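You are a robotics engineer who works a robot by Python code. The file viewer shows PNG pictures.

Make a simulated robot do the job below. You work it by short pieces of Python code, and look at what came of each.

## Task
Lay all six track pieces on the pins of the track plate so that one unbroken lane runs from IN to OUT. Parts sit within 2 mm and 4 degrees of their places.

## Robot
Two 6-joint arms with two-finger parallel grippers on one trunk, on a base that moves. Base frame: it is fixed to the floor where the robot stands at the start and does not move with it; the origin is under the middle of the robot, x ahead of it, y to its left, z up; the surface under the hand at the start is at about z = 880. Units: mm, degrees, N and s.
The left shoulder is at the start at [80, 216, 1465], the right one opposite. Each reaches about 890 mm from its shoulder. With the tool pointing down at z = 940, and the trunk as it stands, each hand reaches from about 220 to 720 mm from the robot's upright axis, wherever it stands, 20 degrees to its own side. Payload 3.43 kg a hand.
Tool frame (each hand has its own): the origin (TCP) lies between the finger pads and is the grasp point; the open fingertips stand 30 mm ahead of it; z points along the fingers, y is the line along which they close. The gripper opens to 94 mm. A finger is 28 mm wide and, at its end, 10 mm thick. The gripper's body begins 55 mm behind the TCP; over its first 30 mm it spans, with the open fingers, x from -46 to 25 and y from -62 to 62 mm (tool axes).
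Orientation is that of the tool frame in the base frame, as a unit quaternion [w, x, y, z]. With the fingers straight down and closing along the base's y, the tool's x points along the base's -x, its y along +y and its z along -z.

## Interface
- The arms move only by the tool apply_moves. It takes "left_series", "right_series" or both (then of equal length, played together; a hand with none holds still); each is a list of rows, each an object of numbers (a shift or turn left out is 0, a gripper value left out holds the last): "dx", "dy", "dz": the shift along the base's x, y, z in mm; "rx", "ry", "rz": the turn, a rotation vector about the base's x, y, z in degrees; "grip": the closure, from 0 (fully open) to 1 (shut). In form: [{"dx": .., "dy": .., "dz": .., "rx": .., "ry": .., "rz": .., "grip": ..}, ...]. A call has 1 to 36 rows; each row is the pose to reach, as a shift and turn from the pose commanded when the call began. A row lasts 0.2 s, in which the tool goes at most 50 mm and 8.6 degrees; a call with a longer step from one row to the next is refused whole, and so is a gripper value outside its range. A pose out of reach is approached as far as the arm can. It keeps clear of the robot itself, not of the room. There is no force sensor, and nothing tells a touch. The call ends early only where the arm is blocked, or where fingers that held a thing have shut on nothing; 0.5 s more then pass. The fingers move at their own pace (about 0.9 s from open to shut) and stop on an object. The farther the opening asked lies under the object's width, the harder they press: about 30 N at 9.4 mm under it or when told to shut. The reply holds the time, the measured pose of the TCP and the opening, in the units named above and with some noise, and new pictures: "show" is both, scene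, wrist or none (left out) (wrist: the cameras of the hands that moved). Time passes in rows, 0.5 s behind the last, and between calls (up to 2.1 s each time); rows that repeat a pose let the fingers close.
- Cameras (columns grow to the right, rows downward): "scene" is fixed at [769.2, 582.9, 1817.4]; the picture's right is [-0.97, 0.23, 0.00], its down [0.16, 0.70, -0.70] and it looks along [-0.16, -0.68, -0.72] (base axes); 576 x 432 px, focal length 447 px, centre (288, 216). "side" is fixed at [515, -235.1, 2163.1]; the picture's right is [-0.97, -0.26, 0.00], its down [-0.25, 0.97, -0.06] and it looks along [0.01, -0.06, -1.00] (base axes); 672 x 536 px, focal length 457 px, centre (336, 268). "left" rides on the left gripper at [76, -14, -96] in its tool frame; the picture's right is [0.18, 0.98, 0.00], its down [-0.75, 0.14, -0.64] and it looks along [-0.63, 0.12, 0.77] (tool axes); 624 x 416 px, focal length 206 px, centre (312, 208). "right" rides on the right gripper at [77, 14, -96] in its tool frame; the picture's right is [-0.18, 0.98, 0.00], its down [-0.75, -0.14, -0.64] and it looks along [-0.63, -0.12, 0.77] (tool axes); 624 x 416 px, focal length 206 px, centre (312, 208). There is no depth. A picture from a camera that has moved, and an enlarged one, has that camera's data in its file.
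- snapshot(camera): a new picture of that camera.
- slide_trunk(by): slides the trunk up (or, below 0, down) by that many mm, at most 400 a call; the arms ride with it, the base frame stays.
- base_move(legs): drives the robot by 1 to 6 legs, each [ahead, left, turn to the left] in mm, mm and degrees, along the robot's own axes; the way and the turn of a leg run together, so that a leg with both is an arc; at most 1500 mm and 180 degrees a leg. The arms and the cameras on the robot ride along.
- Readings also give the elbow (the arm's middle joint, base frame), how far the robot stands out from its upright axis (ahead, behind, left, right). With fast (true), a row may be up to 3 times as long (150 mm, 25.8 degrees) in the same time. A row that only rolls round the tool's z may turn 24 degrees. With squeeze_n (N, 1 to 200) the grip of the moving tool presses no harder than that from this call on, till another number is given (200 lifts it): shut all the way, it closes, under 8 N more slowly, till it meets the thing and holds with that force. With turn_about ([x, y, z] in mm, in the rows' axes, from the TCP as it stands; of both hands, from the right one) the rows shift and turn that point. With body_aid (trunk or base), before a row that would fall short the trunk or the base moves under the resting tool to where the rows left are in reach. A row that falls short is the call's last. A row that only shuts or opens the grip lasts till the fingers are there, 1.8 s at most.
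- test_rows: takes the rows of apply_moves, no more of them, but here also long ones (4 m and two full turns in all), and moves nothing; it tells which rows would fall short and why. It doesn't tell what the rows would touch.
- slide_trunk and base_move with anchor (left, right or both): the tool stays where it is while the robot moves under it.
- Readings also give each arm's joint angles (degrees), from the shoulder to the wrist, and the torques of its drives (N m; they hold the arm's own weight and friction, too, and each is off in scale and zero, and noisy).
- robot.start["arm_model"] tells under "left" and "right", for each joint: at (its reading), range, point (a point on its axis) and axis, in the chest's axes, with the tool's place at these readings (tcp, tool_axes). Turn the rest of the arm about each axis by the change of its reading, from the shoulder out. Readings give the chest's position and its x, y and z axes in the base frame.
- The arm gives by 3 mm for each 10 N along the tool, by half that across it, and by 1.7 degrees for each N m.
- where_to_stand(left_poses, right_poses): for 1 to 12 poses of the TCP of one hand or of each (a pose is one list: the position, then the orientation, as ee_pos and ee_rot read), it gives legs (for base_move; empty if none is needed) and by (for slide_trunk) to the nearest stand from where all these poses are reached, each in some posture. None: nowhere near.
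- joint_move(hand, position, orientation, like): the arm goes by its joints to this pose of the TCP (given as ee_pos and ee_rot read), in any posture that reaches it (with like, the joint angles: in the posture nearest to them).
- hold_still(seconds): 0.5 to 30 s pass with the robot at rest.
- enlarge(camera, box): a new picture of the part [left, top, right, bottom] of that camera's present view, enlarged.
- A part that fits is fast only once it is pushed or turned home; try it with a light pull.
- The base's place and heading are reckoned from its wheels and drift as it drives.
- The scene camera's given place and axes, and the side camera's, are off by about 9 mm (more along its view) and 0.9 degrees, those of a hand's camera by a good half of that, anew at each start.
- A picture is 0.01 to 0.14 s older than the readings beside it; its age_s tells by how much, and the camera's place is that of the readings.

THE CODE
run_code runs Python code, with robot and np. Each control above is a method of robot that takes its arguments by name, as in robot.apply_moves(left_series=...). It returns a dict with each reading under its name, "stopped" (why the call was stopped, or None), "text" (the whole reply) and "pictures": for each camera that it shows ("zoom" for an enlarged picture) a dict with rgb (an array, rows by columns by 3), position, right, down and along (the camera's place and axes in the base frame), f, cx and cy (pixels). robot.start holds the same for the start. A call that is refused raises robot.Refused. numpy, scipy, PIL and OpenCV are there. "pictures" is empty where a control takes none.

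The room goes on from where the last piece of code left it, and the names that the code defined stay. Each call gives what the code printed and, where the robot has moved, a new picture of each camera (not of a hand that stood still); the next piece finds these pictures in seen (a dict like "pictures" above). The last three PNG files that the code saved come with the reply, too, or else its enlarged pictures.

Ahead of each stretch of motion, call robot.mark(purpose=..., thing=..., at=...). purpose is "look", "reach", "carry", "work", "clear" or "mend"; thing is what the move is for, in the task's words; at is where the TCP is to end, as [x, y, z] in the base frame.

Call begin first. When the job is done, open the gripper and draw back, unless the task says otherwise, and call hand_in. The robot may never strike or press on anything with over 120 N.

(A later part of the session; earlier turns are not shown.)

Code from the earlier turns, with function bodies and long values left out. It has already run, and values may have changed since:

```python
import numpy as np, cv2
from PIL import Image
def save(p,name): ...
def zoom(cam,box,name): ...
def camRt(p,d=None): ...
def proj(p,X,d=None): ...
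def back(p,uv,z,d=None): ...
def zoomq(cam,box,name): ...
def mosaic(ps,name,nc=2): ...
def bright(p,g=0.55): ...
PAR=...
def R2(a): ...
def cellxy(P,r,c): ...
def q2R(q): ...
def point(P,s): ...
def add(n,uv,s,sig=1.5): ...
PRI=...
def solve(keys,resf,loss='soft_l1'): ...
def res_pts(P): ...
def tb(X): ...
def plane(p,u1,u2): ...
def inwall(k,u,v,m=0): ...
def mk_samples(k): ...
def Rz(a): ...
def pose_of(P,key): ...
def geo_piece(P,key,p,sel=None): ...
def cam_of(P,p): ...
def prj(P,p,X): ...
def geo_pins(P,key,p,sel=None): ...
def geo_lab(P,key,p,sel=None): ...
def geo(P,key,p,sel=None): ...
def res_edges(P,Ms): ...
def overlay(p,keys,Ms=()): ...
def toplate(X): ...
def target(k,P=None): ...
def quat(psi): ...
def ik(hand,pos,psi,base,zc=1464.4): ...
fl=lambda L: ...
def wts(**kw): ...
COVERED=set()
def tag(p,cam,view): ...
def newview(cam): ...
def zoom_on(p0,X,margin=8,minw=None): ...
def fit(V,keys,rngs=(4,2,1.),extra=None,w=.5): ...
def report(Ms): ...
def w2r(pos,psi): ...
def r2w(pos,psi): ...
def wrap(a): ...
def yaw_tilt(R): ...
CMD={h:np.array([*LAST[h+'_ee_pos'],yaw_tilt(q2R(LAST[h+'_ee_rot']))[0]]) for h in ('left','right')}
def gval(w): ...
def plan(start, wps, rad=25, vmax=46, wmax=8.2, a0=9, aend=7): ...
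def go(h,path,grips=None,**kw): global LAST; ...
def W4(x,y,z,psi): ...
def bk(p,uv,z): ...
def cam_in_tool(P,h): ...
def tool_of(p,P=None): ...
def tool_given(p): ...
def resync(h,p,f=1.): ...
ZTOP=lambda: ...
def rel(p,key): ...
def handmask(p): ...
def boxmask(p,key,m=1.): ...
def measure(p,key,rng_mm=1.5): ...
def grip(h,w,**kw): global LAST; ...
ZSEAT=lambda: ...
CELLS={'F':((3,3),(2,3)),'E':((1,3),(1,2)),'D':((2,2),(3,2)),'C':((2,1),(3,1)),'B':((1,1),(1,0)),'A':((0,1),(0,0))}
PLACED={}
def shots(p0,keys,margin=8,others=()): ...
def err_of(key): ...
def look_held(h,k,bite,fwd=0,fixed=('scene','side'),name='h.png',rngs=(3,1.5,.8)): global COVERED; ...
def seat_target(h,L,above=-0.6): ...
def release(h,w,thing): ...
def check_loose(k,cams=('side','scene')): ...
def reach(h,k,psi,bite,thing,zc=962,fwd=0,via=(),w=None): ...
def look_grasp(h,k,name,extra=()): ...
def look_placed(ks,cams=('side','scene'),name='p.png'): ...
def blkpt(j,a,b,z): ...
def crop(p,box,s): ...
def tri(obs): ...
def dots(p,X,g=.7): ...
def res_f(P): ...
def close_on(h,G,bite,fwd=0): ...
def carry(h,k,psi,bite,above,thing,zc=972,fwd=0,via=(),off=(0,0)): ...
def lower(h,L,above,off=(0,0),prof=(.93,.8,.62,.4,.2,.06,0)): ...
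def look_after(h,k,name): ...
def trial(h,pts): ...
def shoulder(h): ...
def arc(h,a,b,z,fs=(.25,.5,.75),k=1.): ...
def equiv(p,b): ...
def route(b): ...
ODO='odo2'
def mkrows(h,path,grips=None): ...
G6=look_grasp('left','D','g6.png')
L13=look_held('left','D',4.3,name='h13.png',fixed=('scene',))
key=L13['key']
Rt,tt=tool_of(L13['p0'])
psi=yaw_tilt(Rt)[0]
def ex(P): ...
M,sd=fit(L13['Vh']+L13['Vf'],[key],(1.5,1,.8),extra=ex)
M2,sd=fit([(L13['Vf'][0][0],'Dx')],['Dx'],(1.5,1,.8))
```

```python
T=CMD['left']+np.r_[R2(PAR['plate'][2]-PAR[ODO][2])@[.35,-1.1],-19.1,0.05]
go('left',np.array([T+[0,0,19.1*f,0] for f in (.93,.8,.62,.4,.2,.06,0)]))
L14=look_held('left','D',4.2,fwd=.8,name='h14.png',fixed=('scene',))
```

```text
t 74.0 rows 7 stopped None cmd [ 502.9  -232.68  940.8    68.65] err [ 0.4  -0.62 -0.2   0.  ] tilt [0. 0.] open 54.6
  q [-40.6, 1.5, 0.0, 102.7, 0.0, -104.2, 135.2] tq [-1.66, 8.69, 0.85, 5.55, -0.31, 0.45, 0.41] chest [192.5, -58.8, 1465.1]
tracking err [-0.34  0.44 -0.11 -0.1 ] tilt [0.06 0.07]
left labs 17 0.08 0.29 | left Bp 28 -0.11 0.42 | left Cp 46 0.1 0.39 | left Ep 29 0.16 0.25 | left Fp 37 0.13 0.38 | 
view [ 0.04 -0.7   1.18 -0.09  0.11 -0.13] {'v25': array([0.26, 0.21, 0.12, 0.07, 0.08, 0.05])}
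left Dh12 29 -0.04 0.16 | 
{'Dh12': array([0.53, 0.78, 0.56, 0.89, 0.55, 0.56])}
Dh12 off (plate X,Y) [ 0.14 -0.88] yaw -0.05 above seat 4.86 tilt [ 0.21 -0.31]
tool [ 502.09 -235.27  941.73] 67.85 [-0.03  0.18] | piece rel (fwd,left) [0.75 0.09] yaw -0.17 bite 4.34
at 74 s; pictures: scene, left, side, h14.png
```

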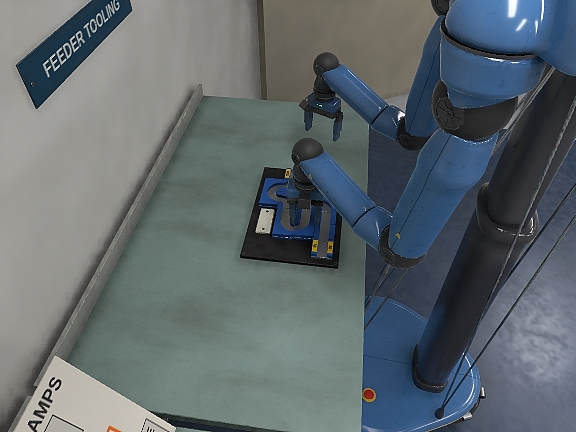

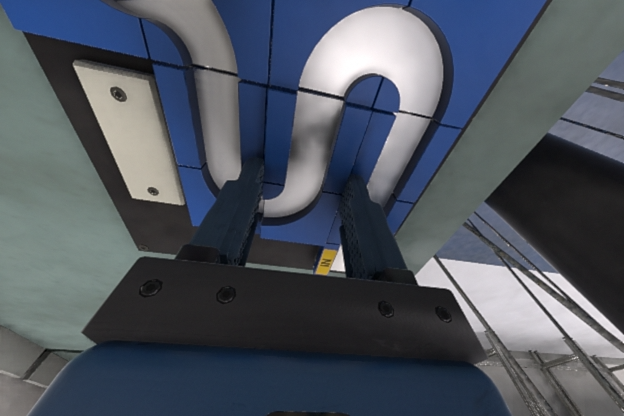

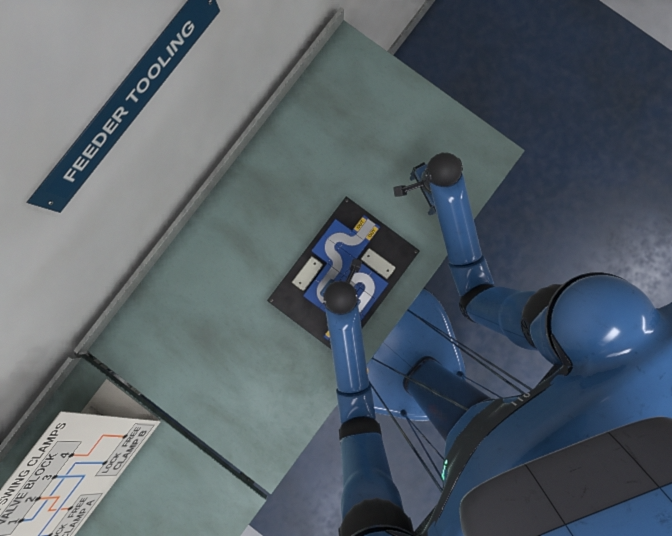

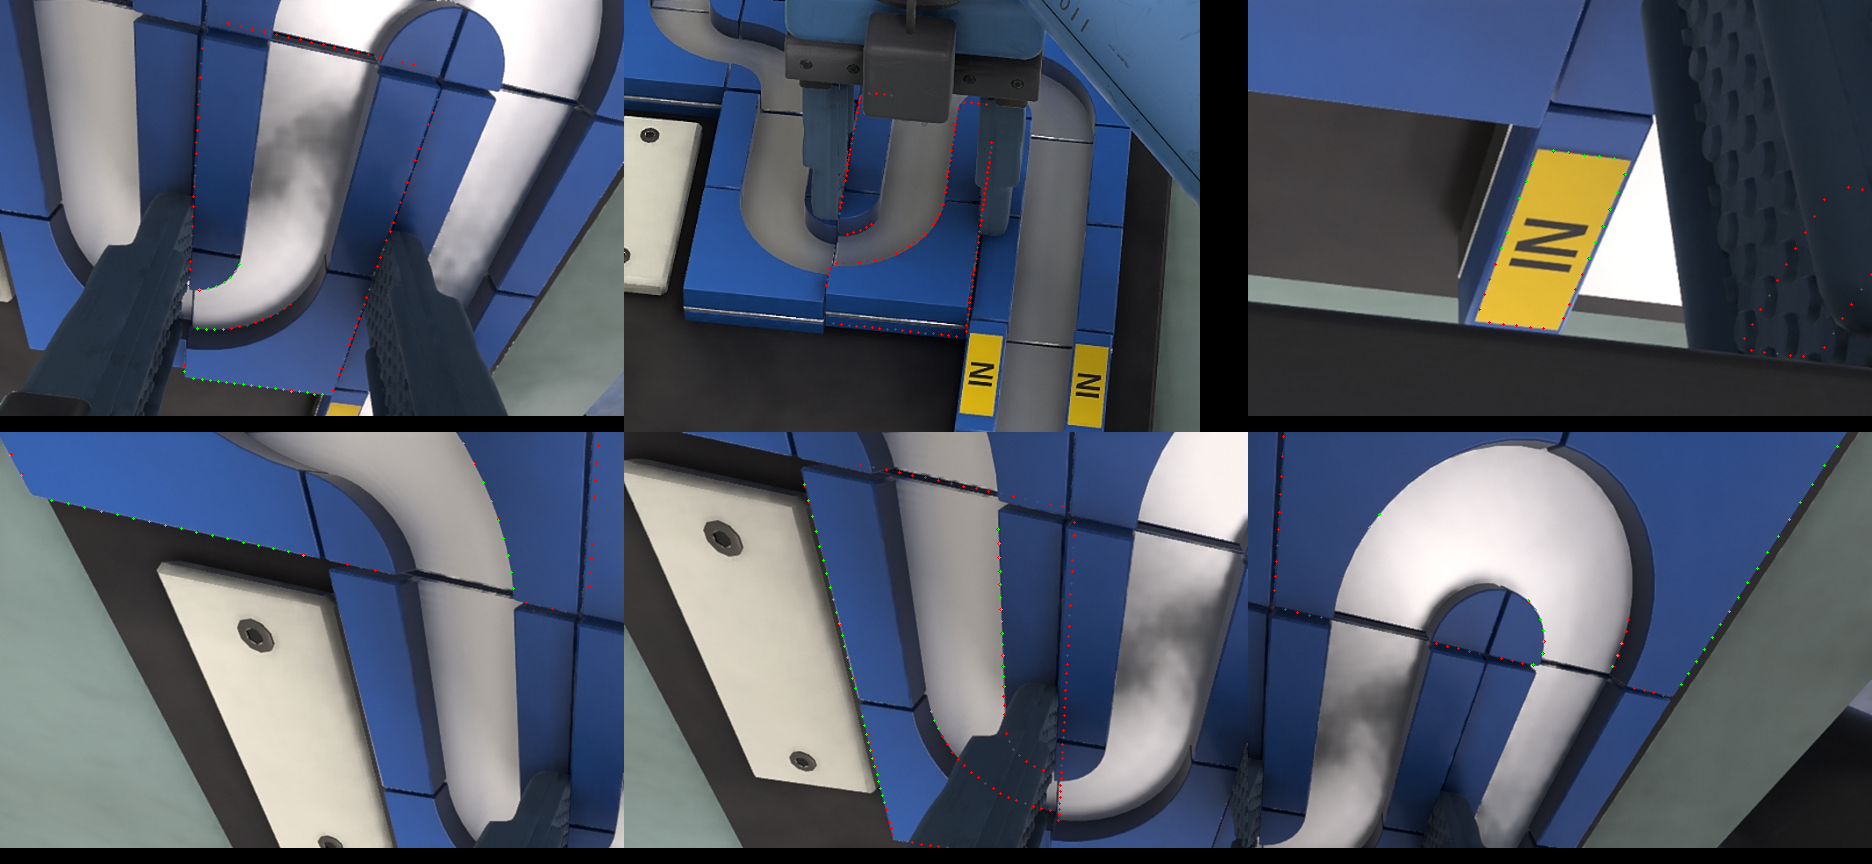

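```python
grip('left',64)
PLACED['D']='Dp'; PAR['Dp']=np.array([*target('D'),ZSEAT()-PAR['H'][0],0,0]); PRI['Dp']=(PAR['Dp'].copy(),[2,2,2,3,2,2]); COVERED.update(CELLS['D'])
A15=look_after('left','D','a15.png')
```

```text
t 74.8 open 63.8 None [503.4, -233.5, 940.6] [-1.24, 8.53, 0.58, 5.2, -0.18, 0.29, 0.35]
left labs 17 -0.08 0.22 | left Bp 28 -0.08 0.3 | left Cp 42 0.08 0.64 | left Ep 29 0.44 0.39 | left Fp 33 -0.46 0.54 | left Dp 29 0.04 0.21 | 
Dp off (plate X,Y) [-0.18 -0.4 ] yaw -0.33 above seat -0.41 tilt [ 0.01 -0.45]
{'Dp': array([0.74, 1.24, 0.52, 1.63, 0.76, 0.81])}
tool [ 502.16 -235.34  941.51] 67.84 [-0.02  0.15] | piece rel (fwd,left) [1.28 0.49] yaw -0.45 bite -0.72
at 75 s; pictures: scene, left, side, a15.png
```

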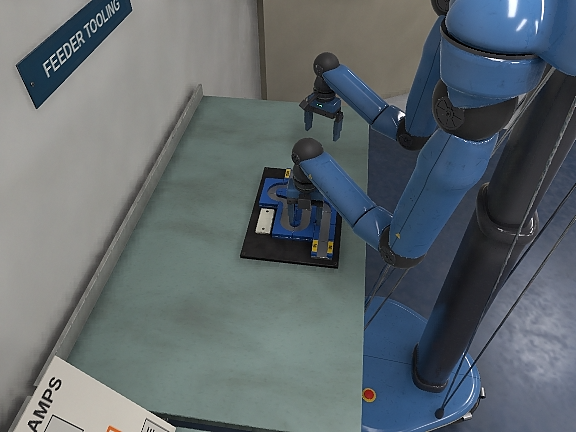

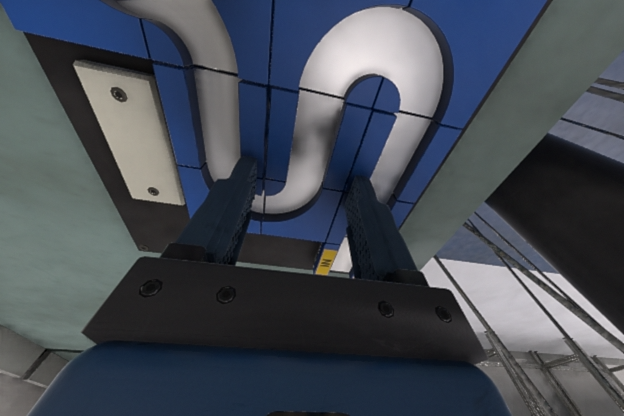

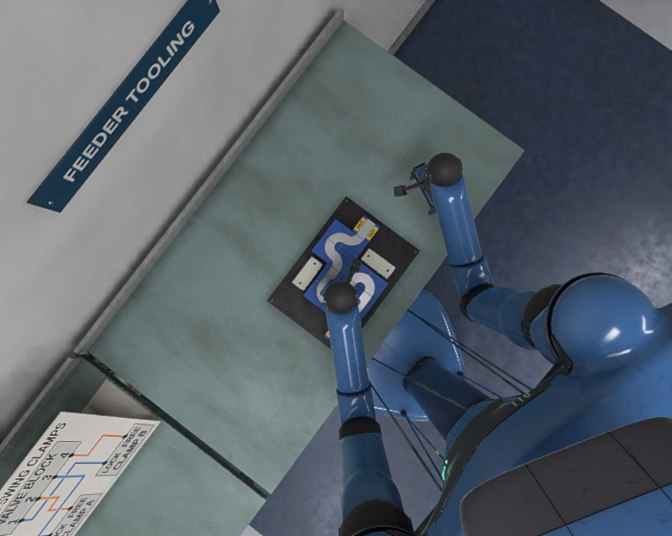

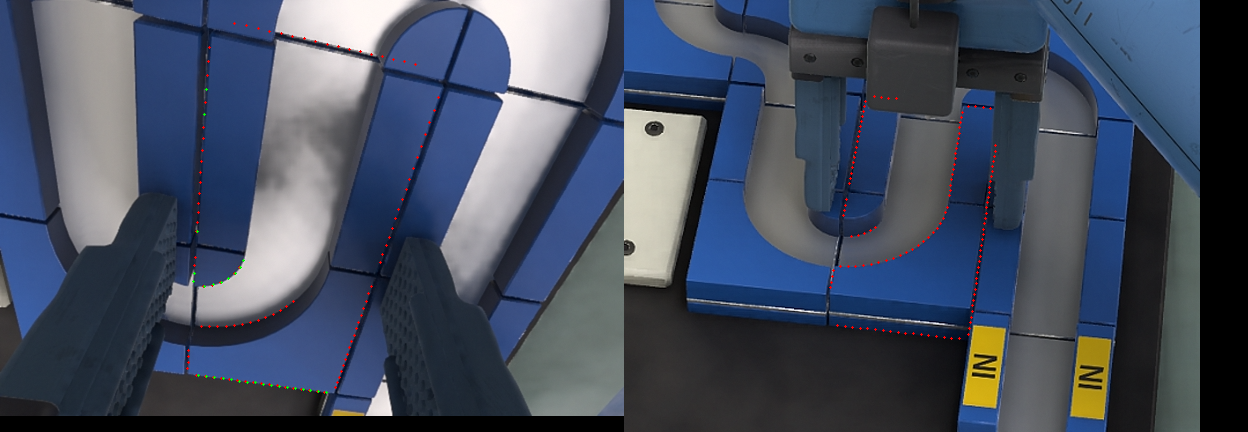

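```python
s0=CMD['left'].copy(); P_=np.array([650,120,985,s0[3]])
robot.mark(purpose='clear',thing='track piece (right bend)',at=[650,120,985])
path=plan(s0,[[*s0[:2],982,s0[3]],*arc('left',s0,P_,984,k=.8),P_],rad=35,a0=9,aend=12); n=len(path)
go('left',path,[None]*3+[0.]*(n-3))
VB6=look_placed(list('FEDCBA'),name='p6.png')
s1=newview('scene'); s2=newview('side')
Xp=np.array([[*(PAR['plate'][:2]+R2(PAR['plate'][2])@[a,b_]),905] for a in(-115,115) for b_ in(-170,170)])
mosaic([crop(zoom_on(s2,Xp,2),(60,0,612,536),2),crop(zoom_on(s1,Xp,3),(30,0,546,432),2)],'final.png')
```

```text
t 77.9 rows 13 stopped None cmd [650.   120.   985.    68.65] err [-1.2   1.6   0.2  -0.25] tilt [-0.25 -0.03] open 93.8
  q [30.1, -8.4, 0.0, 121.3, 0.2, -113.0, 64.4] tq [-1.83, 5.57, 0.54, 4.67, -0.28, 0.34, 0.38] chest [192.5, -58.6, 1465.1]
side Fp 68 0.0 0.2 | side Ep 60 -0.11 0.19 | side Dp 17 0.01 0.17 | side Cp 36 0.06 0.14 | side Bp 30 0.13 0.48 | side Ap 61 0.01 0.15 | scene Fp 1 0.48 0.0 | scene Ep 74 -0.09 0.18 | scene Dp 60 -0.06 0.29 | scene Cp 82 -0.02 0.23 | scene Bp 73 0.02 0.22 | scene Ap 93 -0.13 0.17 | 
Fp off (plate X,Y) [-0.47 -0.  ] yaw 0.15 above seat -0.46 tilt [ 0.12 -0.05]
   sd [0.81 1.86 0.13 1.74 0.95 0.98]
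Ep off (plate X,Y) [ 0.06 -0.45] yaw -0.35 above seat -0.62 tilt [-0.1  -0.01]
   sd [0.13 0.15 0.16 0.18 0.36 0.26]
Dp off (plate X,Y) [-0.26 -0.54] yaw -0.34 above seat -0.30 tilt [0.09 0.08]
   sd [0.25 0.2  0.23 0.43 0.52 0.63]
Cp off (plate X,Y) [0.38 0.01] yaw 0.10 above seat -0.20 tilt [-0.06 -0.04]
   sd [0.18 0.21 0.15 0.39 0.5  0.59]
Bp off (plate X,Y) [ 0.43 -0.41] yaw 0.02 above seat -0.42 tilt [-0.03 -0.14]
   sd [0.11 0.21 0.27 0.23 0.45 0.43]
Ap off (plate X,Y) [ 0.1 -0.4] yaw 0.64 above seat -0.47 tilt [-0.12  0.06]
   sd [0.11 0.16 0.21 0.18 0.39 0.32]
at 78 s; pictures: scene, left, side
```

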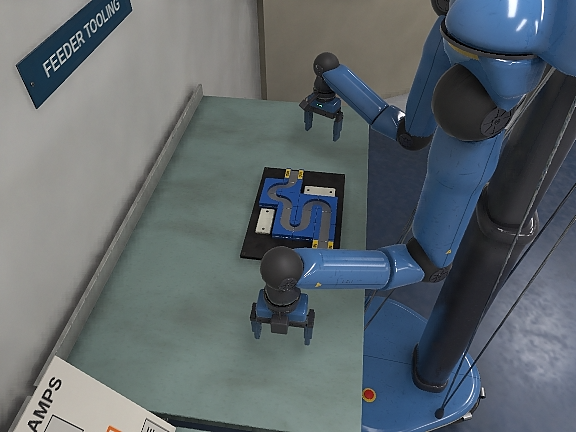

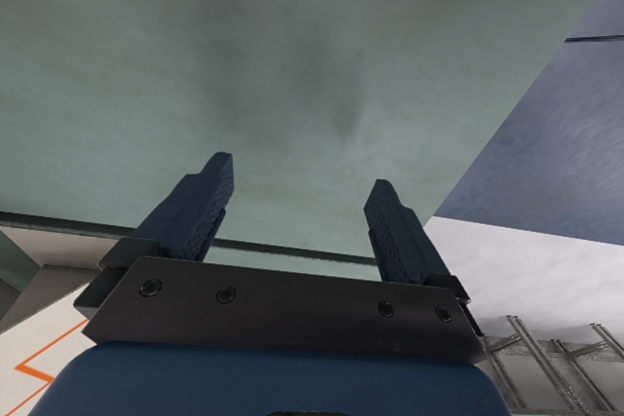

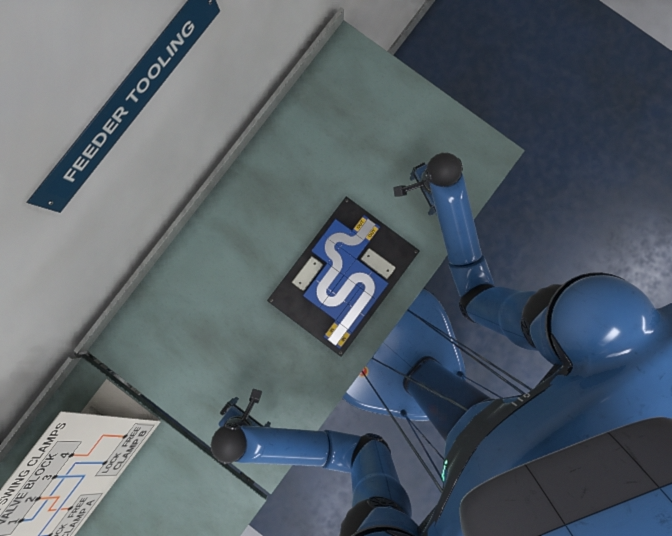

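View /workdir/runs/start0/final.png

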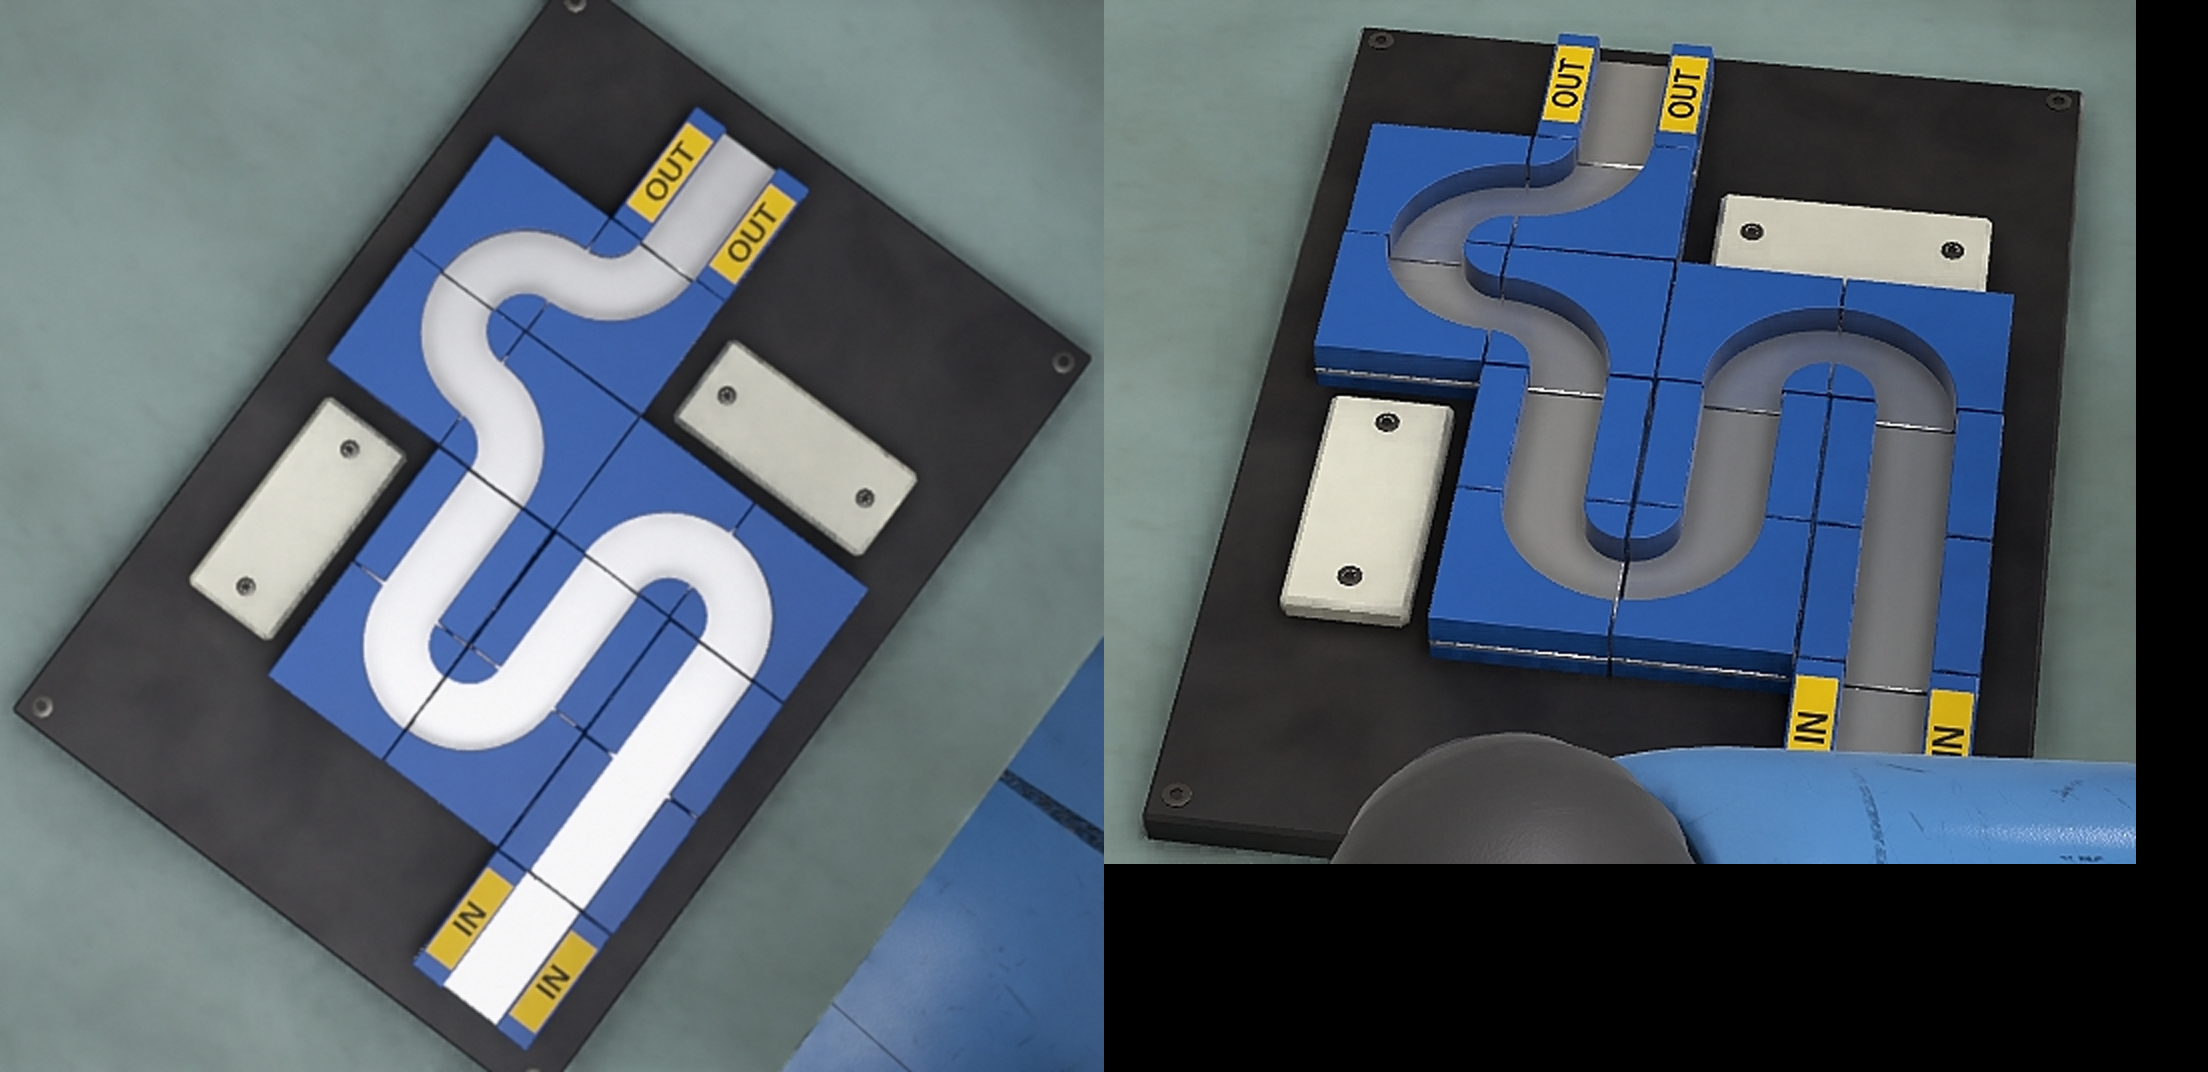

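Request:
hand_in()

```text
Handed in.
```

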